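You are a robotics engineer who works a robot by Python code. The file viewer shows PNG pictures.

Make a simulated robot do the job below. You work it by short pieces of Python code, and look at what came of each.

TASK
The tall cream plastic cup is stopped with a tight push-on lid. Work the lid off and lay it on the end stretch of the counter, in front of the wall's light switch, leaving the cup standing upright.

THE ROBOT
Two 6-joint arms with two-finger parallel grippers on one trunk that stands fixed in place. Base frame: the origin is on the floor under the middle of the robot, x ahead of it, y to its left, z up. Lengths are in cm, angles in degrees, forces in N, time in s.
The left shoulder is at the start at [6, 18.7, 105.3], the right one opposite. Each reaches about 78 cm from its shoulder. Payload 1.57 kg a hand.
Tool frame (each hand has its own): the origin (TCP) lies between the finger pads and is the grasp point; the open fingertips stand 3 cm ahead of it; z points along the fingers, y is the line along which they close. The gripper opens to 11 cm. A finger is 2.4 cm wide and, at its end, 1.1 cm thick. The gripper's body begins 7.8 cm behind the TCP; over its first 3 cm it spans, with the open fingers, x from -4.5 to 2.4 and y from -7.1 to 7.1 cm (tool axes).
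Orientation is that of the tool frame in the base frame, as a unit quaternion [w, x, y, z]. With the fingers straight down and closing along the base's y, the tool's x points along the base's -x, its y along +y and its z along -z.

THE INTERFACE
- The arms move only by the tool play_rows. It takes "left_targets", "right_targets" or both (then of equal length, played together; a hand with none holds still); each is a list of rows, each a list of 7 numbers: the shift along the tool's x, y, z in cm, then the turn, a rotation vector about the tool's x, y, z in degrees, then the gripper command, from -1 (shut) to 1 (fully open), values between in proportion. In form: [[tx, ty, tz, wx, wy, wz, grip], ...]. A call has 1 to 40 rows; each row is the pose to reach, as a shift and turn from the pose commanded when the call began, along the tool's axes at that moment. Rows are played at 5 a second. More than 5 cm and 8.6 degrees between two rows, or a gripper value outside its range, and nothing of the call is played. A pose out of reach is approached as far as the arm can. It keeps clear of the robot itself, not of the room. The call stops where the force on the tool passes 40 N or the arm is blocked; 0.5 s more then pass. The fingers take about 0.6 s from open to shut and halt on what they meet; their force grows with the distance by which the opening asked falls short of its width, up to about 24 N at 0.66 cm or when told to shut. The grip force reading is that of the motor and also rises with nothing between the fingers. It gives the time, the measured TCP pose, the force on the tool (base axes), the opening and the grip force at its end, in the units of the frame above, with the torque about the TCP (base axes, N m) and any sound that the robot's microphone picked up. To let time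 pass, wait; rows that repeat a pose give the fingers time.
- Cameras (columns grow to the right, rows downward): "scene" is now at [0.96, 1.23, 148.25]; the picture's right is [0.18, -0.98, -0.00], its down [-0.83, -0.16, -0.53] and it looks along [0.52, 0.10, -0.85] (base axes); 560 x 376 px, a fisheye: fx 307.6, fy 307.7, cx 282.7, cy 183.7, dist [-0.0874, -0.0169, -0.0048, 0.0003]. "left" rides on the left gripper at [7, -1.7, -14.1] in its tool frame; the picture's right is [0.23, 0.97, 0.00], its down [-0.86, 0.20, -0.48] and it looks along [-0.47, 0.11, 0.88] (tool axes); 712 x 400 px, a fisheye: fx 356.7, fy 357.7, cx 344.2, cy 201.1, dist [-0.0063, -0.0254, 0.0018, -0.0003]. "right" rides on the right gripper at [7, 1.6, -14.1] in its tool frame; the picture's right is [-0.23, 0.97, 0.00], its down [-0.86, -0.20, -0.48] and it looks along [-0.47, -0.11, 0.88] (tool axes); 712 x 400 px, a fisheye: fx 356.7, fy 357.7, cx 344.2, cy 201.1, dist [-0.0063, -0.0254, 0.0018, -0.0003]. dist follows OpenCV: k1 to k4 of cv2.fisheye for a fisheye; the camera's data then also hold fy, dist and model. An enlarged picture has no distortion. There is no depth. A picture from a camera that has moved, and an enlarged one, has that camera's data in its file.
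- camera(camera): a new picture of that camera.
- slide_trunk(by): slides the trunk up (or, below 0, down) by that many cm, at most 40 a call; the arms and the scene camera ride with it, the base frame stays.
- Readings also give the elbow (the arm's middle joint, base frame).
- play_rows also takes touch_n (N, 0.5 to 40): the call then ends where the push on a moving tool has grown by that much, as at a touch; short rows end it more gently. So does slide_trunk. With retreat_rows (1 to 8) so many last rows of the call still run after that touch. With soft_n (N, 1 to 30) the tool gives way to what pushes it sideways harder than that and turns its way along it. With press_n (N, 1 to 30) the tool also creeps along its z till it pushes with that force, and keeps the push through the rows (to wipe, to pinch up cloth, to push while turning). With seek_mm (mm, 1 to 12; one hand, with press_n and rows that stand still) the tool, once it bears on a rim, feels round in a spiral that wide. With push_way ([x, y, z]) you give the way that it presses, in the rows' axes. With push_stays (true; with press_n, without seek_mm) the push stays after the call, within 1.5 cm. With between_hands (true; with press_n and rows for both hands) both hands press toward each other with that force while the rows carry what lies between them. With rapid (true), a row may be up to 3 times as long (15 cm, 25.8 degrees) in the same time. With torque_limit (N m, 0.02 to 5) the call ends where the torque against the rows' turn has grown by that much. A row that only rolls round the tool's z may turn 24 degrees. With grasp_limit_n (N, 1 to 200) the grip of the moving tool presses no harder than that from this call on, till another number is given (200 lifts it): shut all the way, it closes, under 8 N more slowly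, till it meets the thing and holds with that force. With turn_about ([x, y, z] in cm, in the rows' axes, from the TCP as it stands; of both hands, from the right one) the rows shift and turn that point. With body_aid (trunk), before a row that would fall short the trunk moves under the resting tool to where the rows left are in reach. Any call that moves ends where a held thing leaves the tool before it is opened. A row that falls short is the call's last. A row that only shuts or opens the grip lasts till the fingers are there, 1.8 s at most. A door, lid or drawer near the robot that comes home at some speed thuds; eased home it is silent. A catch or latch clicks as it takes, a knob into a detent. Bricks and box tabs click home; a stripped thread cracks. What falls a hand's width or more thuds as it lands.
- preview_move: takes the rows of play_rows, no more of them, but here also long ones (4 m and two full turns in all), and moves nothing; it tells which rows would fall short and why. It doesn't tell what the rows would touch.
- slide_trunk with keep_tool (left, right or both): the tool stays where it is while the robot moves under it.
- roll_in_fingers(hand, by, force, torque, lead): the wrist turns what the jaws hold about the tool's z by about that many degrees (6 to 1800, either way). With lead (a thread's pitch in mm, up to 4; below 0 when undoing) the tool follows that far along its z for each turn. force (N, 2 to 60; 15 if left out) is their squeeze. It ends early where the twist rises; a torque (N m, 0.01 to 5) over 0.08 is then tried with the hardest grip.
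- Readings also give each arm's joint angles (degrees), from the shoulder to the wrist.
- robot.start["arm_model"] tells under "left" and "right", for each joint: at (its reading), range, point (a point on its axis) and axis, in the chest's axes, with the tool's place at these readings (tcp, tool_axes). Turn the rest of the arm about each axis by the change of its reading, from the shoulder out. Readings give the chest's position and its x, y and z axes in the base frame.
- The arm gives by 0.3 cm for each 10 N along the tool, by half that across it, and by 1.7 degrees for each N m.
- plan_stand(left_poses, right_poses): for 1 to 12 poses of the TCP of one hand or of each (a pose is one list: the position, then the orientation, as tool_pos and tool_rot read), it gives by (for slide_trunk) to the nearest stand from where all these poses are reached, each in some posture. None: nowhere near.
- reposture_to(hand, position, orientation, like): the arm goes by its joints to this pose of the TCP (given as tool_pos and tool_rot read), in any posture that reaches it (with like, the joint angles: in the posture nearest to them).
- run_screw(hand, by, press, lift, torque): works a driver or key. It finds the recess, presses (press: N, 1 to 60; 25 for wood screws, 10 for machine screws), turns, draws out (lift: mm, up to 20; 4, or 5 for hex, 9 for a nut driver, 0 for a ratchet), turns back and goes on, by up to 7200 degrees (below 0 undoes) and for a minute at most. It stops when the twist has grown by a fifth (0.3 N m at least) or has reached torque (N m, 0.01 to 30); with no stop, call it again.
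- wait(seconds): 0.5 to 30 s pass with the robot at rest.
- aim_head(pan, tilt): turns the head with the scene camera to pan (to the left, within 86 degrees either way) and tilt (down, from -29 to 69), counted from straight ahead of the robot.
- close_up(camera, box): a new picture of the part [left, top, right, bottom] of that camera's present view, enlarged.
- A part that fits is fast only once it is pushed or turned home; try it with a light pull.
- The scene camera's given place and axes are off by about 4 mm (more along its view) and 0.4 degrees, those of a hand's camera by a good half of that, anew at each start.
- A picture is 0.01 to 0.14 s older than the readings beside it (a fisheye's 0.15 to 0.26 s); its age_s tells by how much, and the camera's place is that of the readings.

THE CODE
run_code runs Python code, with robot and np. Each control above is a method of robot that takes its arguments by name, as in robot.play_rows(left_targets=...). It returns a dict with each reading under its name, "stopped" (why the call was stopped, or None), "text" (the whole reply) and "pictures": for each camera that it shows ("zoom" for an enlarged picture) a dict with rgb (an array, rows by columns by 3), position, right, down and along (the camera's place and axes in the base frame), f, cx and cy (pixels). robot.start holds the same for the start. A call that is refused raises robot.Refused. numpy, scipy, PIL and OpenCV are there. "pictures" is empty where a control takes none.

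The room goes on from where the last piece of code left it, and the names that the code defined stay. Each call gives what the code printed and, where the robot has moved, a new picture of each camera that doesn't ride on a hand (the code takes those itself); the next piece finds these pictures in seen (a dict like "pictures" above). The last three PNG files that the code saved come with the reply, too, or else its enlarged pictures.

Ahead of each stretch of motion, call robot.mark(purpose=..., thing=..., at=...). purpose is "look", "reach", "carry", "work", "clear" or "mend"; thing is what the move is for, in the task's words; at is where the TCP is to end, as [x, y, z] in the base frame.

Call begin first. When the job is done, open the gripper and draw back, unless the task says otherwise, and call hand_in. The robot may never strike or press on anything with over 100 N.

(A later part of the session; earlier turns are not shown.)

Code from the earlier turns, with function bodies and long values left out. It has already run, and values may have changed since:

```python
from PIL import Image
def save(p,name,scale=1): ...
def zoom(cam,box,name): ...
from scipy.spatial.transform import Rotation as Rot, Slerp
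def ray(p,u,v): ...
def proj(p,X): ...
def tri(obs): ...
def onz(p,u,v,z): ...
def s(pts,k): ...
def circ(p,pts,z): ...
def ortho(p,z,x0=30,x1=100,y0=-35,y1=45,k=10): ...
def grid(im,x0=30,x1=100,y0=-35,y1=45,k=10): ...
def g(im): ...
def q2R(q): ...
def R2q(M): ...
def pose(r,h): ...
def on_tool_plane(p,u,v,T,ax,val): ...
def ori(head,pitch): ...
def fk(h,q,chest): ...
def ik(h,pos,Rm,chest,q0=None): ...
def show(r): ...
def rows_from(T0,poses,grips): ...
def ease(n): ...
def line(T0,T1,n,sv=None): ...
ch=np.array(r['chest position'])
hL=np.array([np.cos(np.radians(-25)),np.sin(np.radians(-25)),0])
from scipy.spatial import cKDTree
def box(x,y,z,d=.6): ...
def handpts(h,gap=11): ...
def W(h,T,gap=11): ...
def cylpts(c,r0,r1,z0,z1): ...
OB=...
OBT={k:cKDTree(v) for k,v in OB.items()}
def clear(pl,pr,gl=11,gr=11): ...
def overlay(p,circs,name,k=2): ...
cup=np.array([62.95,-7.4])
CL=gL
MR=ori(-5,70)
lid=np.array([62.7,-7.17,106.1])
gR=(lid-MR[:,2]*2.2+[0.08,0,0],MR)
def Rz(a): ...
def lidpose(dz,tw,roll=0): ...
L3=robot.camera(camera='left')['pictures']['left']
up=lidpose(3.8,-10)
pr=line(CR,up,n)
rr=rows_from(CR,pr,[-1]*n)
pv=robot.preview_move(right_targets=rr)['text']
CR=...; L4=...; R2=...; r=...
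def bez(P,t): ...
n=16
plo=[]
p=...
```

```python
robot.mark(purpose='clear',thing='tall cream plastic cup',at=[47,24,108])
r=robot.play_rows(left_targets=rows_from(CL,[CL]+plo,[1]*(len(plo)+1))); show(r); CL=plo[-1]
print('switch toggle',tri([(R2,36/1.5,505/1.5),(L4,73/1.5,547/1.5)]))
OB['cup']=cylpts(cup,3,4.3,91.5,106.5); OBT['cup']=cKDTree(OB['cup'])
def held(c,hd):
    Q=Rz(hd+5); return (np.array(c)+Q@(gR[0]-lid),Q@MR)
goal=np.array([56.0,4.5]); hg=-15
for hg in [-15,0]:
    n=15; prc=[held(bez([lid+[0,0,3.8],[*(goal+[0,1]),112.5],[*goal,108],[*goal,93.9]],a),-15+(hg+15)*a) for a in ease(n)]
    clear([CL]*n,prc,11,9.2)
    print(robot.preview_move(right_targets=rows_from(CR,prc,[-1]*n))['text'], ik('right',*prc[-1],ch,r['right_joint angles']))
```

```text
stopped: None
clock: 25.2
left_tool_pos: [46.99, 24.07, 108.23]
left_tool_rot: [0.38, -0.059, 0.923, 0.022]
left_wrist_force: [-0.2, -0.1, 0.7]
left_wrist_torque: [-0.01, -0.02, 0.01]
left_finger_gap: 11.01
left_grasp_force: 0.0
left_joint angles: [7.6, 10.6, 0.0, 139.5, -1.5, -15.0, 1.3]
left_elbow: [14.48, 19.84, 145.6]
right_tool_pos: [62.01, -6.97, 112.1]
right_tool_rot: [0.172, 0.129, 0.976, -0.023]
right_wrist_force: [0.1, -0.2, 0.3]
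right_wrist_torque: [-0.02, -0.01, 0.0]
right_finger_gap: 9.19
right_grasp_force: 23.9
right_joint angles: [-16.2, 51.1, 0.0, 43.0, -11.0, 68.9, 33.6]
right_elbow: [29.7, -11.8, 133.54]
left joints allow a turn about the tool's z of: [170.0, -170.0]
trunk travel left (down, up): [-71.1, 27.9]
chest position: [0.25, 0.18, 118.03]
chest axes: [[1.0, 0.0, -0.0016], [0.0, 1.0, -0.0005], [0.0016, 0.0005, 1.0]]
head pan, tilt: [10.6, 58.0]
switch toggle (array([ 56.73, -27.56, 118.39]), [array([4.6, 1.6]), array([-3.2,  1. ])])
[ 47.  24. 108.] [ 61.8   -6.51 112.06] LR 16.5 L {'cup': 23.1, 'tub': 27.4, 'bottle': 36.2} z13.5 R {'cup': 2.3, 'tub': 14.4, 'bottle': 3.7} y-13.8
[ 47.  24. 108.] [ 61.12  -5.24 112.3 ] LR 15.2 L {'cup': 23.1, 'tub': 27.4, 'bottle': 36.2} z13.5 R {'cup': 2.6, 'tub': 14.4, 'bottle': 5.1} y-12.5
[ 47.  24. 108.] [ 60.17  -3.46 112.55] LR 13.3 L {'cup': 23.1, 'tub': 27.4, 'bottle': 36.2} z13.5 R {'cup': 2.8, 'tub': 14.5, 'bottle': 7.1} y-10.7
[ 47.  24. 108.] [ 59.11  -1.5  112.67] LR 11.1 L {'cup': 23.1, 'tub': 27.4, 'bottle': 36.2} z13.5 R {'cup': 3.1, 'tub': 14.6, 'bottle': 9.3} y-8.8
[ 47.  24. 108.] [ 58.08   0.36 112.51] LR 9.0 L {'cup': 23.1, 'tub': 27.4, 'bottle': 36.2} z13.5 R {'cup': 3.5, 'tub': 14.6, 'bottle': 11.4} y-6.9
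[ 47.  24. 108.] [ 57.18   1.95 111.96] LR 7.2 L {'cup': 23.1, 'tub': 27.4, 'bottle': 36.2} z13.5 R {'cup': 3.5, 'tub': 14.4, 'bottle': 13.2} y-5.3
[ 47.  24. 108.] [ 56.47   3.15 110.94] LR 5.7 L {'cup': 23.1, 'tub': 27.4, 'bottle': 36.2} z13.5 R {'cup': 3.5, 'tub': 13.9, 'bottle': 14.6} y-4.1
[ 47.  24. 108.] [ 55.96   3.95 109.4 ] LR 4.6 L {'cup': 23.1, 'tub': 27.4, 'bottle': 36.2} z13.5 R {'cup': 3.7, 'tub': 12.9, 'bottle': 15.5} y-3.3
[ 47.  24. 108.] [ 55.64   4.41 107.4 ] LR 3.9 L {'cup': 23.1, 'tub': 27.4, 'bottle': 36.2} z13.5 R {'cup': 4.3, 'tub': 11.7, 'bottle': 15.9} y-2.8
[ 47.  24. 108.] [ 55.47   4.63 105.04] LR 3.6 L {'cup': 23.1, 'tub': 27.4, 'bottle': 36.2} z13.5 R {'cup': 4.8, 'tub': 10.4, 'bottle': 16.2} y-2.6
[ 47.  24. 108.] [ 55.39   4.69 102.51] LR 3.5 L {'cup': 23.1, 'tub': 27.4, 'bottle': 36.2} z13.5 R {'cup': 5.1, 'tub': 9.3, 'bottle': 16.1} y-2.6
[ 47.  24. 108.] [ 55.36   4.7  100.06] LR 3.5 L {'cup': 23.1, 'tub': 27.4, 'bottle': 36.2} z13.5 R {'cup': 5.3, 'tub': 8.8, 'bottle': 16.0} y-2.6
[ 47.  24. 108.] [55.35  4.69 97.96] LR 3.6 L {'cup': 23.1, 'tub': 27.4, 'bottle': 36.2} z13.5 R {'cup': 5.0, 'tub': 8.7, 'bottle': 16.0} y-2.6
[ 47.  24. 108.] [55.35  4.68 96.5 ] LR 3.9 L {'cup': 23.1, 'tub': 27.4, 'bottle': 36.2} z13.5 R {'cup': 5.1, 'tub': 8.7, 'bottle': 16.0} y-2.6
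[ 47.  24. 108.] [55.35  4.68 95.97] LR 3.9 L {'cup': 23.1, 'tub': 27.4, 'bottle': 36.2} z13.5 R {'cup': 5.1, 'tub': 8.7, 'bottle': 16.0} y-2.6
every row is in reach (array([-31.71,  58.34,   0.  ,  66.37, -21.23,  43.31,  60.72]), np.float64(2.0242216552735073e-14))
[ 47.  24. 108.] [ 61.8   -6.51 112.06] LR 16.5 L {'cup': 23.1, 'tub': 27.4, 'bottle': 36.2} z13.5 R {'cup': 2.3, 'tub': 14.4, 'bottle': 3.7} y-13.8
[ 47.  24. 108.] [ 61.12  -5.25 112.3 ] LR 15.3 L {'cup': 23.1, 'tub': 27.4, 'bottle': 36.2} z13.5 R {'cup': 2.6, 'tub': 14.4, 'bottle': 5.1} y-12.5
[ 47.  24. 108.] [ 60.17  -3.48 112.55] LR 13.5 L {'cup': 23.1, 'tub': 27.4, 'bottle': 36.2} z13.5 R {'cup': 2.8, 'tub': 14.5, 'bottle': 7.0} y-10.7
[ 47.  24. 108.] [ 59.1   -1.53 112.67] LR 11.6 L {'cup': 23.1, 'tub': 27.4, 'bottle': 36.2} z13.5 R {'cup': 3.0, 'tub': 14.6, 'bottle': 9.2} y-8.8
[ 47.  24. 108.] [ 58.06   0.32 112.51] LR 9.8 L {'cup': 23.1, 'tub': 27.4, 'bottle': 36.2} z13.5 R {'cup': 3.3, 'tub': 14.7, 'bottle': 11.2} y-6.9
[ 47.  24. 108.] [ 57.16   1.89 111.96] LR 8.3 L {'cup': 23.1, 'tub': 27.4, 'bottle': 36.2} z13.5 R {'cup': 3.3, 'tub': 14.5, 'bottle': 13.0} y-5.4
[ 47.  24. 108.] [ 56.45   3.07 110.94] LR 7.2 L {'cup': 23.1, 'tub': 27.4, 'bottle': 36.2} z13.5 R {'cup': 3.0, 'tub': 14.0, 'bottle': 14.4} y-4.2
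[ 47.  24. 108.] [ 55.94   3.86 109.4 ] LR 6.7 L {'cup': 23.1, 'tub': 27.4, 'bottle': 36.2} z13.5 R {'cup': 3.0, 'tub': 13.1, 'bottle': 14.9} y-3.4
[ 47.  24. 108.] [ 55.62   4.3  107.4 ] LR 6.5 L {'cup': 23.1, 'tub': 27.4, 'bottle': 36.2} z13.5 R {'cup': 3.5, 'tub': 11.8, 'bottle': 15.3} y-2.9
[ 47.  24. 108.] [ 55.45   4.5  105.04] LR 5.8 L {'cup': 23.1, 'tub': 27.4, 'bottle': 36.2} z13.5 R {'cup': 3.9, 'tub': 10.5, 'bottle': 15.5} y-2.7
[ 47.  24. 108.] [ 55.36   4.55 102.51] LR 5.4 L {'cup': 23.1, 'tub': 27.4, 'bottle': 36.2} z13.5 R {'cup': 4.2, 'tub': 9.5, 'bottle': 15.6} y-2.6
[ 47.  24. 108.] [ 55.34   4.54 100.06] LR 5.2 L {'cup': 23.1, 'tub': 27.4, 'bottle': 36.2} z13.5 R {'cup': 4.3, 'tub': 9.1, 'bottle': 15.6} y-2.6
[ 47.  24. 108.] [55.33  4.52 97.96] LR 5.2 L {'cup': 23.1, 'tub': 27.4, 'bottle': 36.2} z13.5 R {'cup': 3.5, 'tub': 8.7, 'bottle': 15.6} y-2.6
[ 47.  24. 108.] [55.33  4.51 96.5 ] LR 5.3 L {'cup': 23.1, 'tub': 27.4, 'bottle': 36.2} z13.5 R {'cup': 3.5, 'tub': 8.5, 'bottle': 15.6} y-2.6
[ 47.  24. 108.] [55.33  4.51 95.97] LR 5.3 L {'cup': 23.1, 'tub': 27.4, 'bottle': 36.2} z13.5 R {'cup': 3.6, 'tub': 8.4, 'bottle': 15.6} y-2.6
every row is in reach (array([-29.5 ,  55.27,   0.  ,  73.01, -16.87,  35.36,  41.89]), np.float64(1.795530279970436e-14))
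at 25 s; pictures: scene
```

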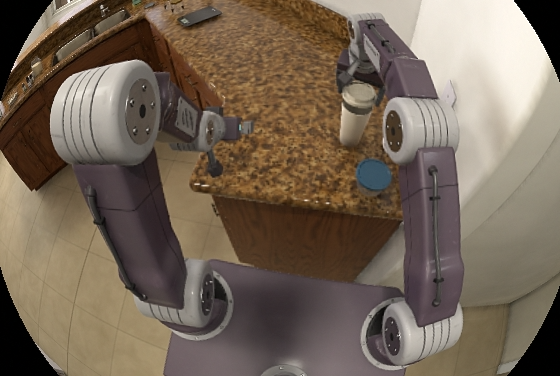

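```python
goal=np.array([55.5,3.0])
n=14; prc=[held(bez([lid+[0,0,3.8],[*(goal+[0,1]),112.5],[*goal,108],[*goal,93.7]],a),-15) for a in ease(n)]
print(min(OBT['cup'].query(W('right',b,9.2))[0].min() for b in prc[2:]))
dn=held([*goal,92.6],-15)
robot.mark(purpose='carry',thing='push-on lid',at=list(map(float,dn[0])))
r=robot.play_rows(right_targets=rows_from(CR,prc,[-1]*n)); CR=prc[-1]
print(r['stopped'],r['right_tool_pos'],r['right_wrist_force'],r['right_finger_gap'])
if r['stopped'] is None:
    pr=[held([*goal,z],-15) for z in np.arange(93.45,92.0,-0.22)]
    r=robot.play_rows(right_targets=rows_from(CR,pr,[-1]*len(pr)),touch_n=3); show(r)
p=zoom('scene',[250,85,370,195],'s6'); save(p,'s6.png',2)
p=zoom('right',[200,50,500,300],'r6')
```

```text
2.8430470822357505
None [54.71, 3.25, 95.81] [0.6, -0.7, 0.2] 9.19
stopped: stopped in row 7 (right hand): the force on the tool changed by as much as was asked; the commanded pose now lies on the row's line, as far along as the tool got
clock: 30.9
left_tool_pos: [47.0, 24.11, 108.23]
left_tool_rot: [0.38, -0.059, 0.923, 0.022]
left_wrist_force: [0.0, 1.0, 0.5]
left_wrist_torque: [0.03, -0.02, 0.0]
left_finger_gap: 11.01
left_grasp_force: 0.0
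left_joint angles: [7.6, 10.6, 0.0, 139.4, -1.5, -14.9, 1.4]
left_elbow: [14.41, 19.9, 145.71]
right_tool_pos: [54.76, 2.91, 94.74]
right_tool_rot: [0.172, 0.129, 0.976, -0.023]
right_wrist_force: [-0.3, 1.0, 0.4]
right_wrist_torque: [-0.01, -0.02, 0.0]
right_finger_gap: 9.19
right_grasp_force: 23.9
right_joint angles: [-30.4, 56.5, 0.0, 73.3, -23.3, 38.1, 62.3]
right_elbow: [28.15, -5.83, 131.4]
right joints allow a turn about the tool's z of: [110.0, -230.0]
trunk travel left (down, up): [-70.9, 28.1]
chest position: [0.24, 0.22, 118.02]
chest axes: [[1.0, 0.0, -0.0014], [0.0, 1.0, -0.0008], [0.0014, 0.0008, 1.0]]
head pan, tilt: [10.6, 58.0]
stopped in row 7 (right hand): the force on the tool changed by as much as was asked; the commanded pose now lies on the row's line, as far along as the tool got
s6 (560, 560, 3) {'position': array([  1.06,   1.41, 161.06]), 'right': array([ 0.18, -0.98,  0.  ]), 'down': array([-0.83, -0.16, -0.53]), 'along': array([ 0.52,  0.1 , -0.85]), 'f': 1330.9, 'cx': 148.9, 'cy': 486.6, 'age_s': 0.189}
r6 (712, 712, 3) {'position': array([ 44.06,   7.64, 105.67]), 'right': array([0.46, 0.89, 0.08]), 'down': array([ 0.57, -0.36,  0.74]), 'along': array([ 0.68, -0.3 , -0.67]), 'f': 738.5, 'cx': 340.0, 'cy': 423.0, 'age_s': 0.212}
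at 31 s; pictures: scene, s6.png, r6.png
```

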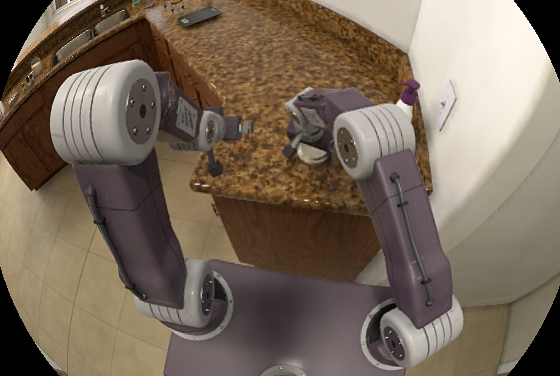

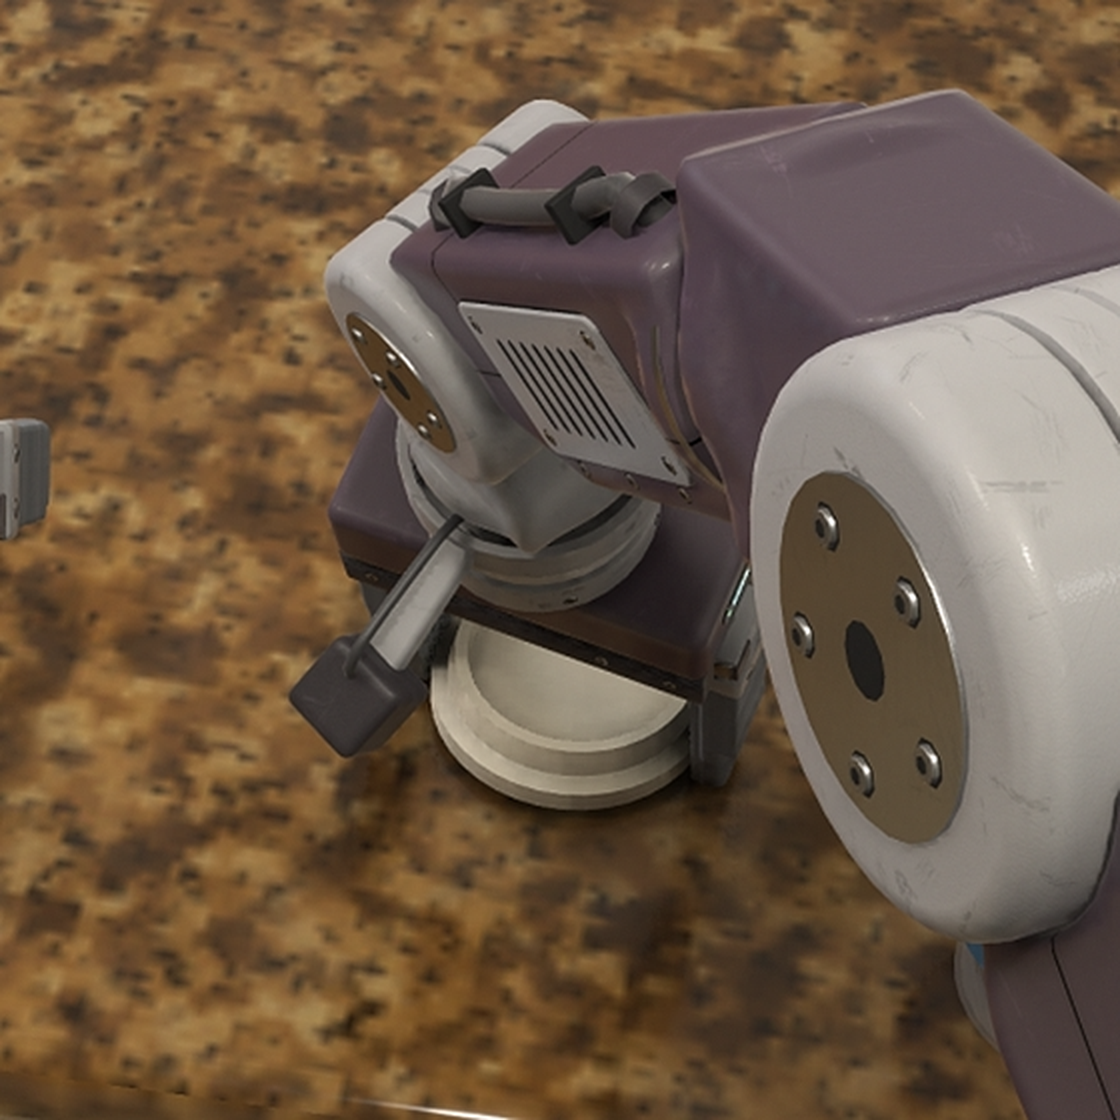

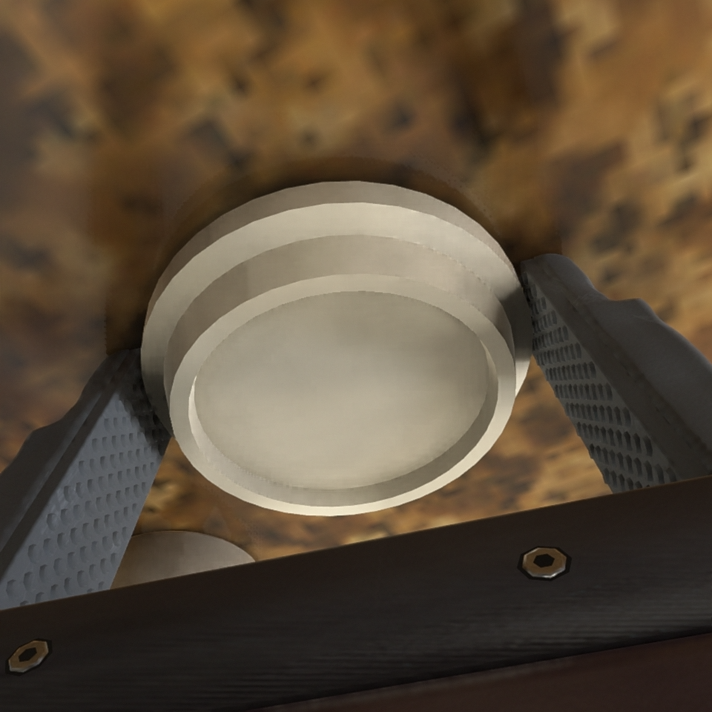

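```python
CR=pose(r,'right')
n=10; pro=[(bez([CR[0],CR[0]+[-2,.5,9],[45,1,112]],a),CR[1]) for a in ease(n)]
clear([CL]*n,pro)
rr=rows_from(CR,[(CR[0]+[0,0,.05],CR[1])]+pro,[1]*(n+1))
rr[0]=[0,0,0,0,0,0,1]
pv=robot.preview_move(right_targets=rr)['text']; print(pv)
if 'every row' in pv:
    robot.mark(purpose='clear',thing='push-on lid',at=[45,1,112])
    r=robot.play_rows(right_targets=rr); show(r)
    R3=robot.camera(camera='right')['pictures']['right']
    overlay(R3,[(*goal,91.5,4.66),(*cup,91.5,3),(48,-13.9,95.9,4.7)],'right.png')
    L5=robot.camera(camera='left')['pictures']['left']; Image.fromarray(L5['rgb'][::-1,::-1]).resize((1424,800)).save('left.png')
    p=zoom('scene',[250,60,450,220],'s7'); save(p,'s7.png',2)
```

```text
[ 47.  24. 108.] [54.64  2.94 95.24] LR 5.5 L {'cup': 23.1, 'tub': 27.4, 'bottle': 36.2} z13.5 R {'cup': 5.1, 'tub': 5.9, 'bottle': 14.1} y-4.6
[ 47.  24. 108.] [54.28  2.98 96.6 ] LR 5.4 L {'cup': 23.1, 'tub': 27.4, 'bottle': 36.2} z13.5 R {'cup': 5.3, 'tub': 5.8, 'bottle': 14.3} y-4.6
[ 47.  24. 108.] [53.63  2.99 98.59] LR 5.2 L {'cup': 23.1, 'tub': 27.4, 'bottle': 36.2} z13.5 R {'cup': 5.9, 'tub': 5.7, 'bottle': 14.5} y-4.5
[ 47.  24. 108.] [ 52.64   2.9  100.98] LR 5.0 L {'cup': 23.1, 'tub': 27.4, 'bottle': 36.2} z13.5 R {'cup': 6.7, 'tub': 5.5, 'bottle': 14.8} y-4.6
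[ 47.  24. 108.] [ 51.32   2.68 103.56] LR 5.1 L {'cup': 23.1, 'tub': 27.4, 'bottle': 36.2} z13.5 R {'cup': 7.7, 'tub': 6.3, 'bottle': 15.2} y-4.9
[ 47.  24. 108.] [ 49.75   2.34 106.09] LR 5.6 L {'cup': 23.1, 'tub': 27.4, 'bottle': 36.2} z13.5 R {'cup': 8.9, 'tub': 7.9, 'bottle': 15.8} y-5.2
[ 47.  24. 108.] [ 48.08   1.91 108.4 ] LR 5.8 L {'cup': 23.1, 'tub': 27.4, 'bottle': 36.2} z13.5 R {'cup': 10.2, 'tub': 9.8, 'bottle': 16.5} y-5.6
[ 47.  24. 108.] [ 46.55   1.47 110.27] LR 6.2 L {'cup': 23.1, 'tub': 27.4, 'bottle': 36.2} z13.5 R {'cup': 11.7, 'tub': 11.5, 'bottle': 17.2} y-6.1
[ 47.  24. 108.] [ 45.43   1.13 111.54] LR 6.6 L {'cup': 23.1, 'tub': 27.4, 'bottle': 36.2} z13.5 R {'cup': 13.0, 'tub': 12.8, 'bottle': 17.9} y-6.4
[ 47.  24. 108.] [ 45.   1. 112.] LR 6.8 L {'cup': 23.1, 'tub': 27.4, 'bottle': 36.2} z13.5 R {'cup': 13.5, 'tub': 13.3, 'bottle': 18.1} y-6.5
every row is in reach
stopped: None
clock: 34.0
left_tool_pos: [46.97, 24.09, 108.24]
left_tool_rot: [0.381, -0.06, 0.922, 0.023]
left_wrist_force: [0.3, -0.2, 0.2]
left_wrist_torque: [-0.03, 0.0, 0.0]
left_finger_gap: 11.01
left_grasp_force: 0.0
left_joint angles: [7.6, 10.7, 0.0, 139.3, -1.5, -14.9, 1.3]
left_elbow: [14.41, 19.9, 145.71]
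right_tool_pos: [44.92, 1.21, 111.83]
right_tool_rot: [0.172, 0.128, 0.976, -0.024]
right_wrist_force: [-0.3, -0.7, 0.1]
right_wrist_torque: [-0.01, -0.04, 0.0]
right_finger_gap: 10.99
right_grasp_force: 0.0
right_joint angles: [-35.5, 22.5, 0.0, 94.7, -19.7, 51.5, 61.3]
right_elbow: [17.26, -10.43, 143.18]
right joints allow a turn about the tool's z of: [110.0, -230.0]
trunk travel left (down, up): [-70.9, 28.1]
chest position: [0.15, 0.17, 118.1]
chest axes: [[1.0, 0.0, -0.0009], [0.0, 1.0, -0.0007], [0.0009, 0.0007, 1.0]]
head pan, tilt: [10.6, 58.0]
s7 (560, 560, 3) {'position': array([  0.98,   1.39, 161.07]), 'right': array([ 0.18, -0.98,  0.  ]), 'down': array([-0.83, -0.16, -0.53]), 'along': array([ 0.52,  0.1 , -0.85]), 'f': 693.1, 'cx': 79.4, 'cy': 409.9, 'age_s': 0.2}
at 34 s; pictures: scene, right.png, left.png, s7.png
```

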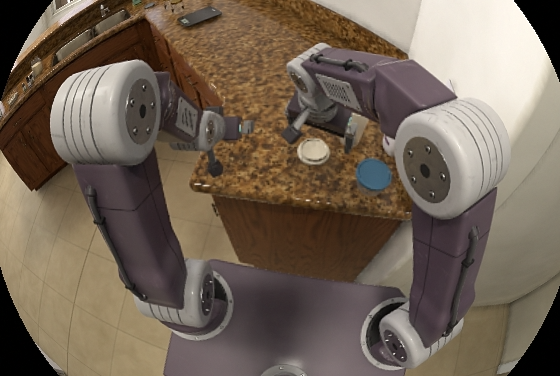

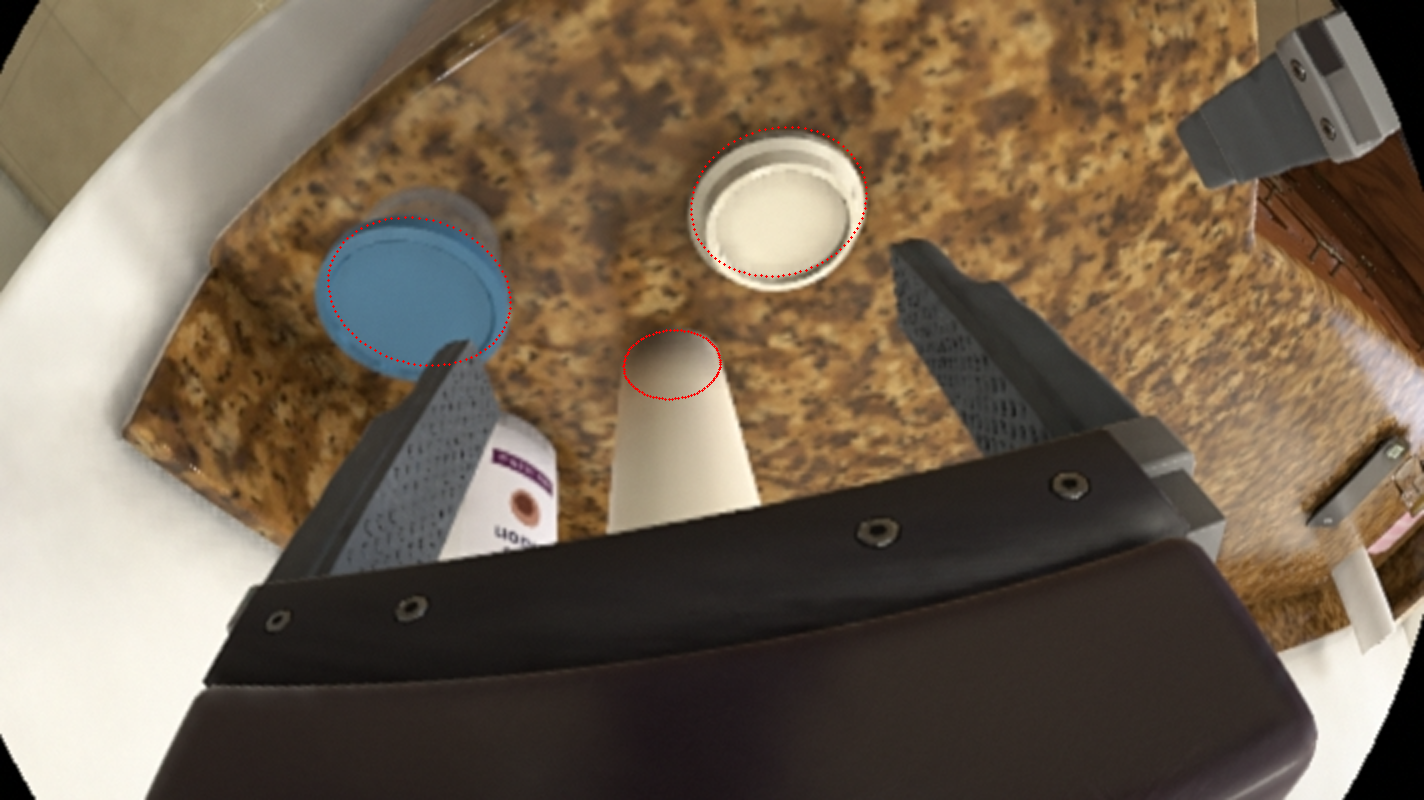

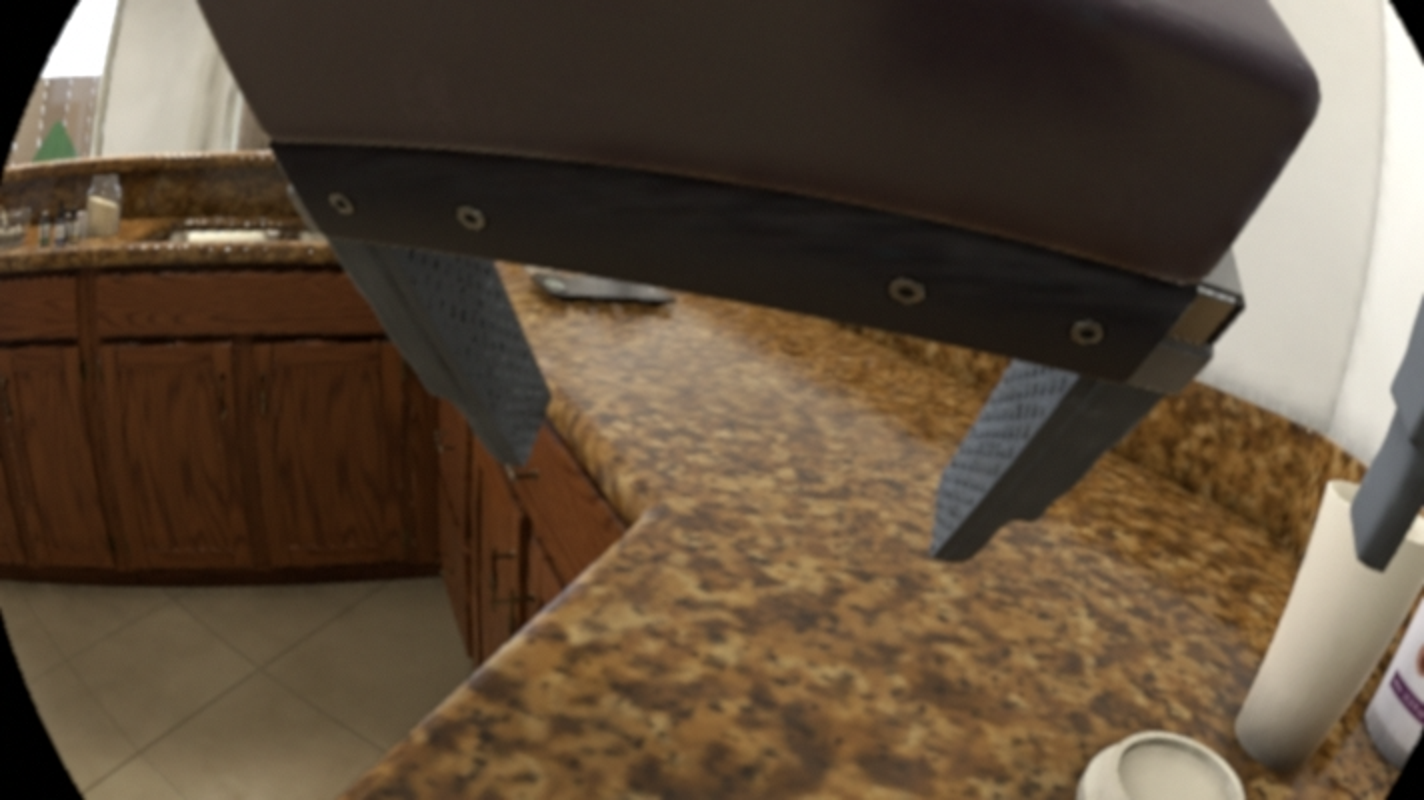

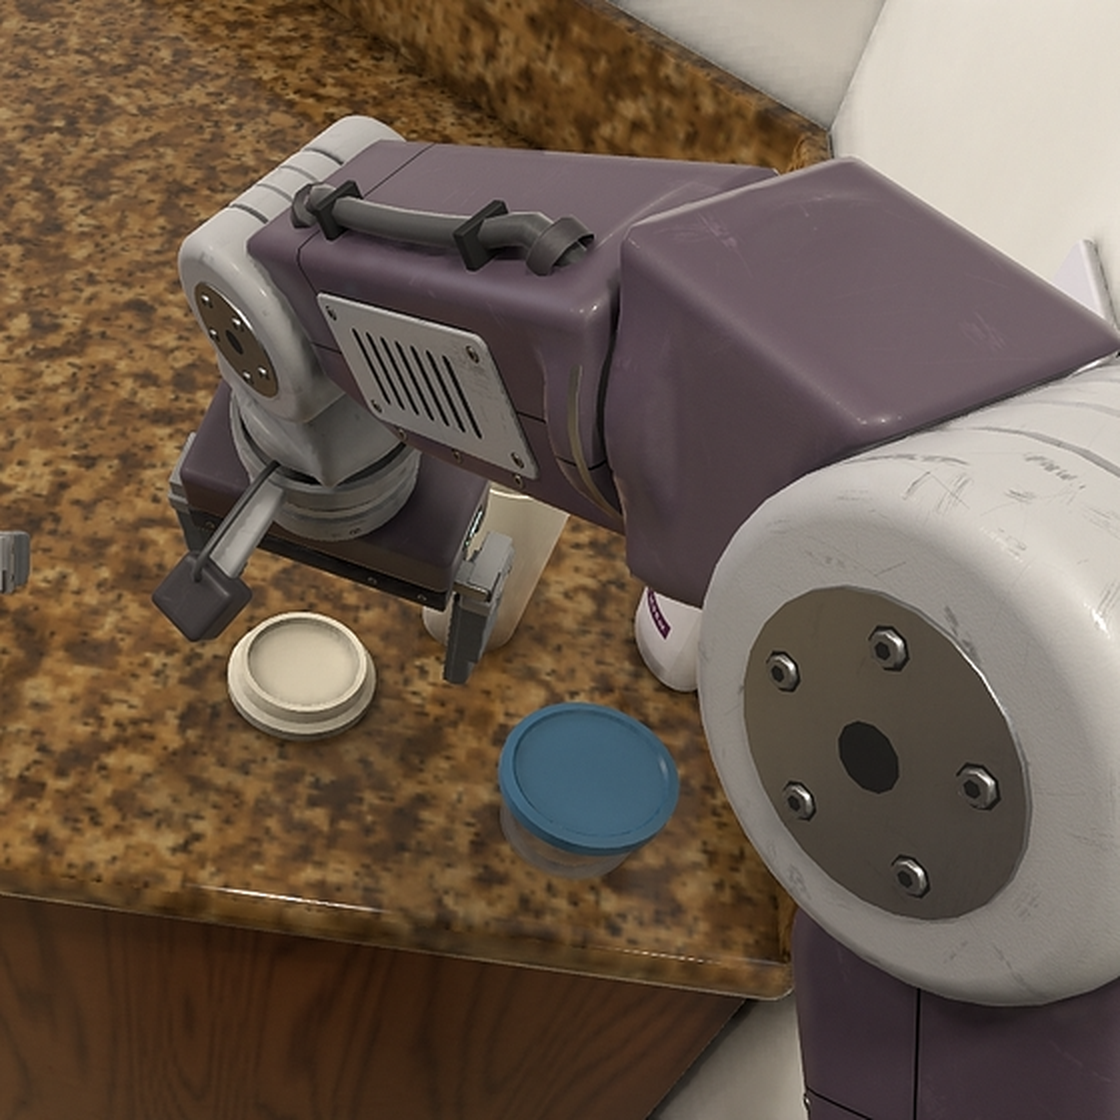

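Request:
hand_in()

```text
Handed in.
```

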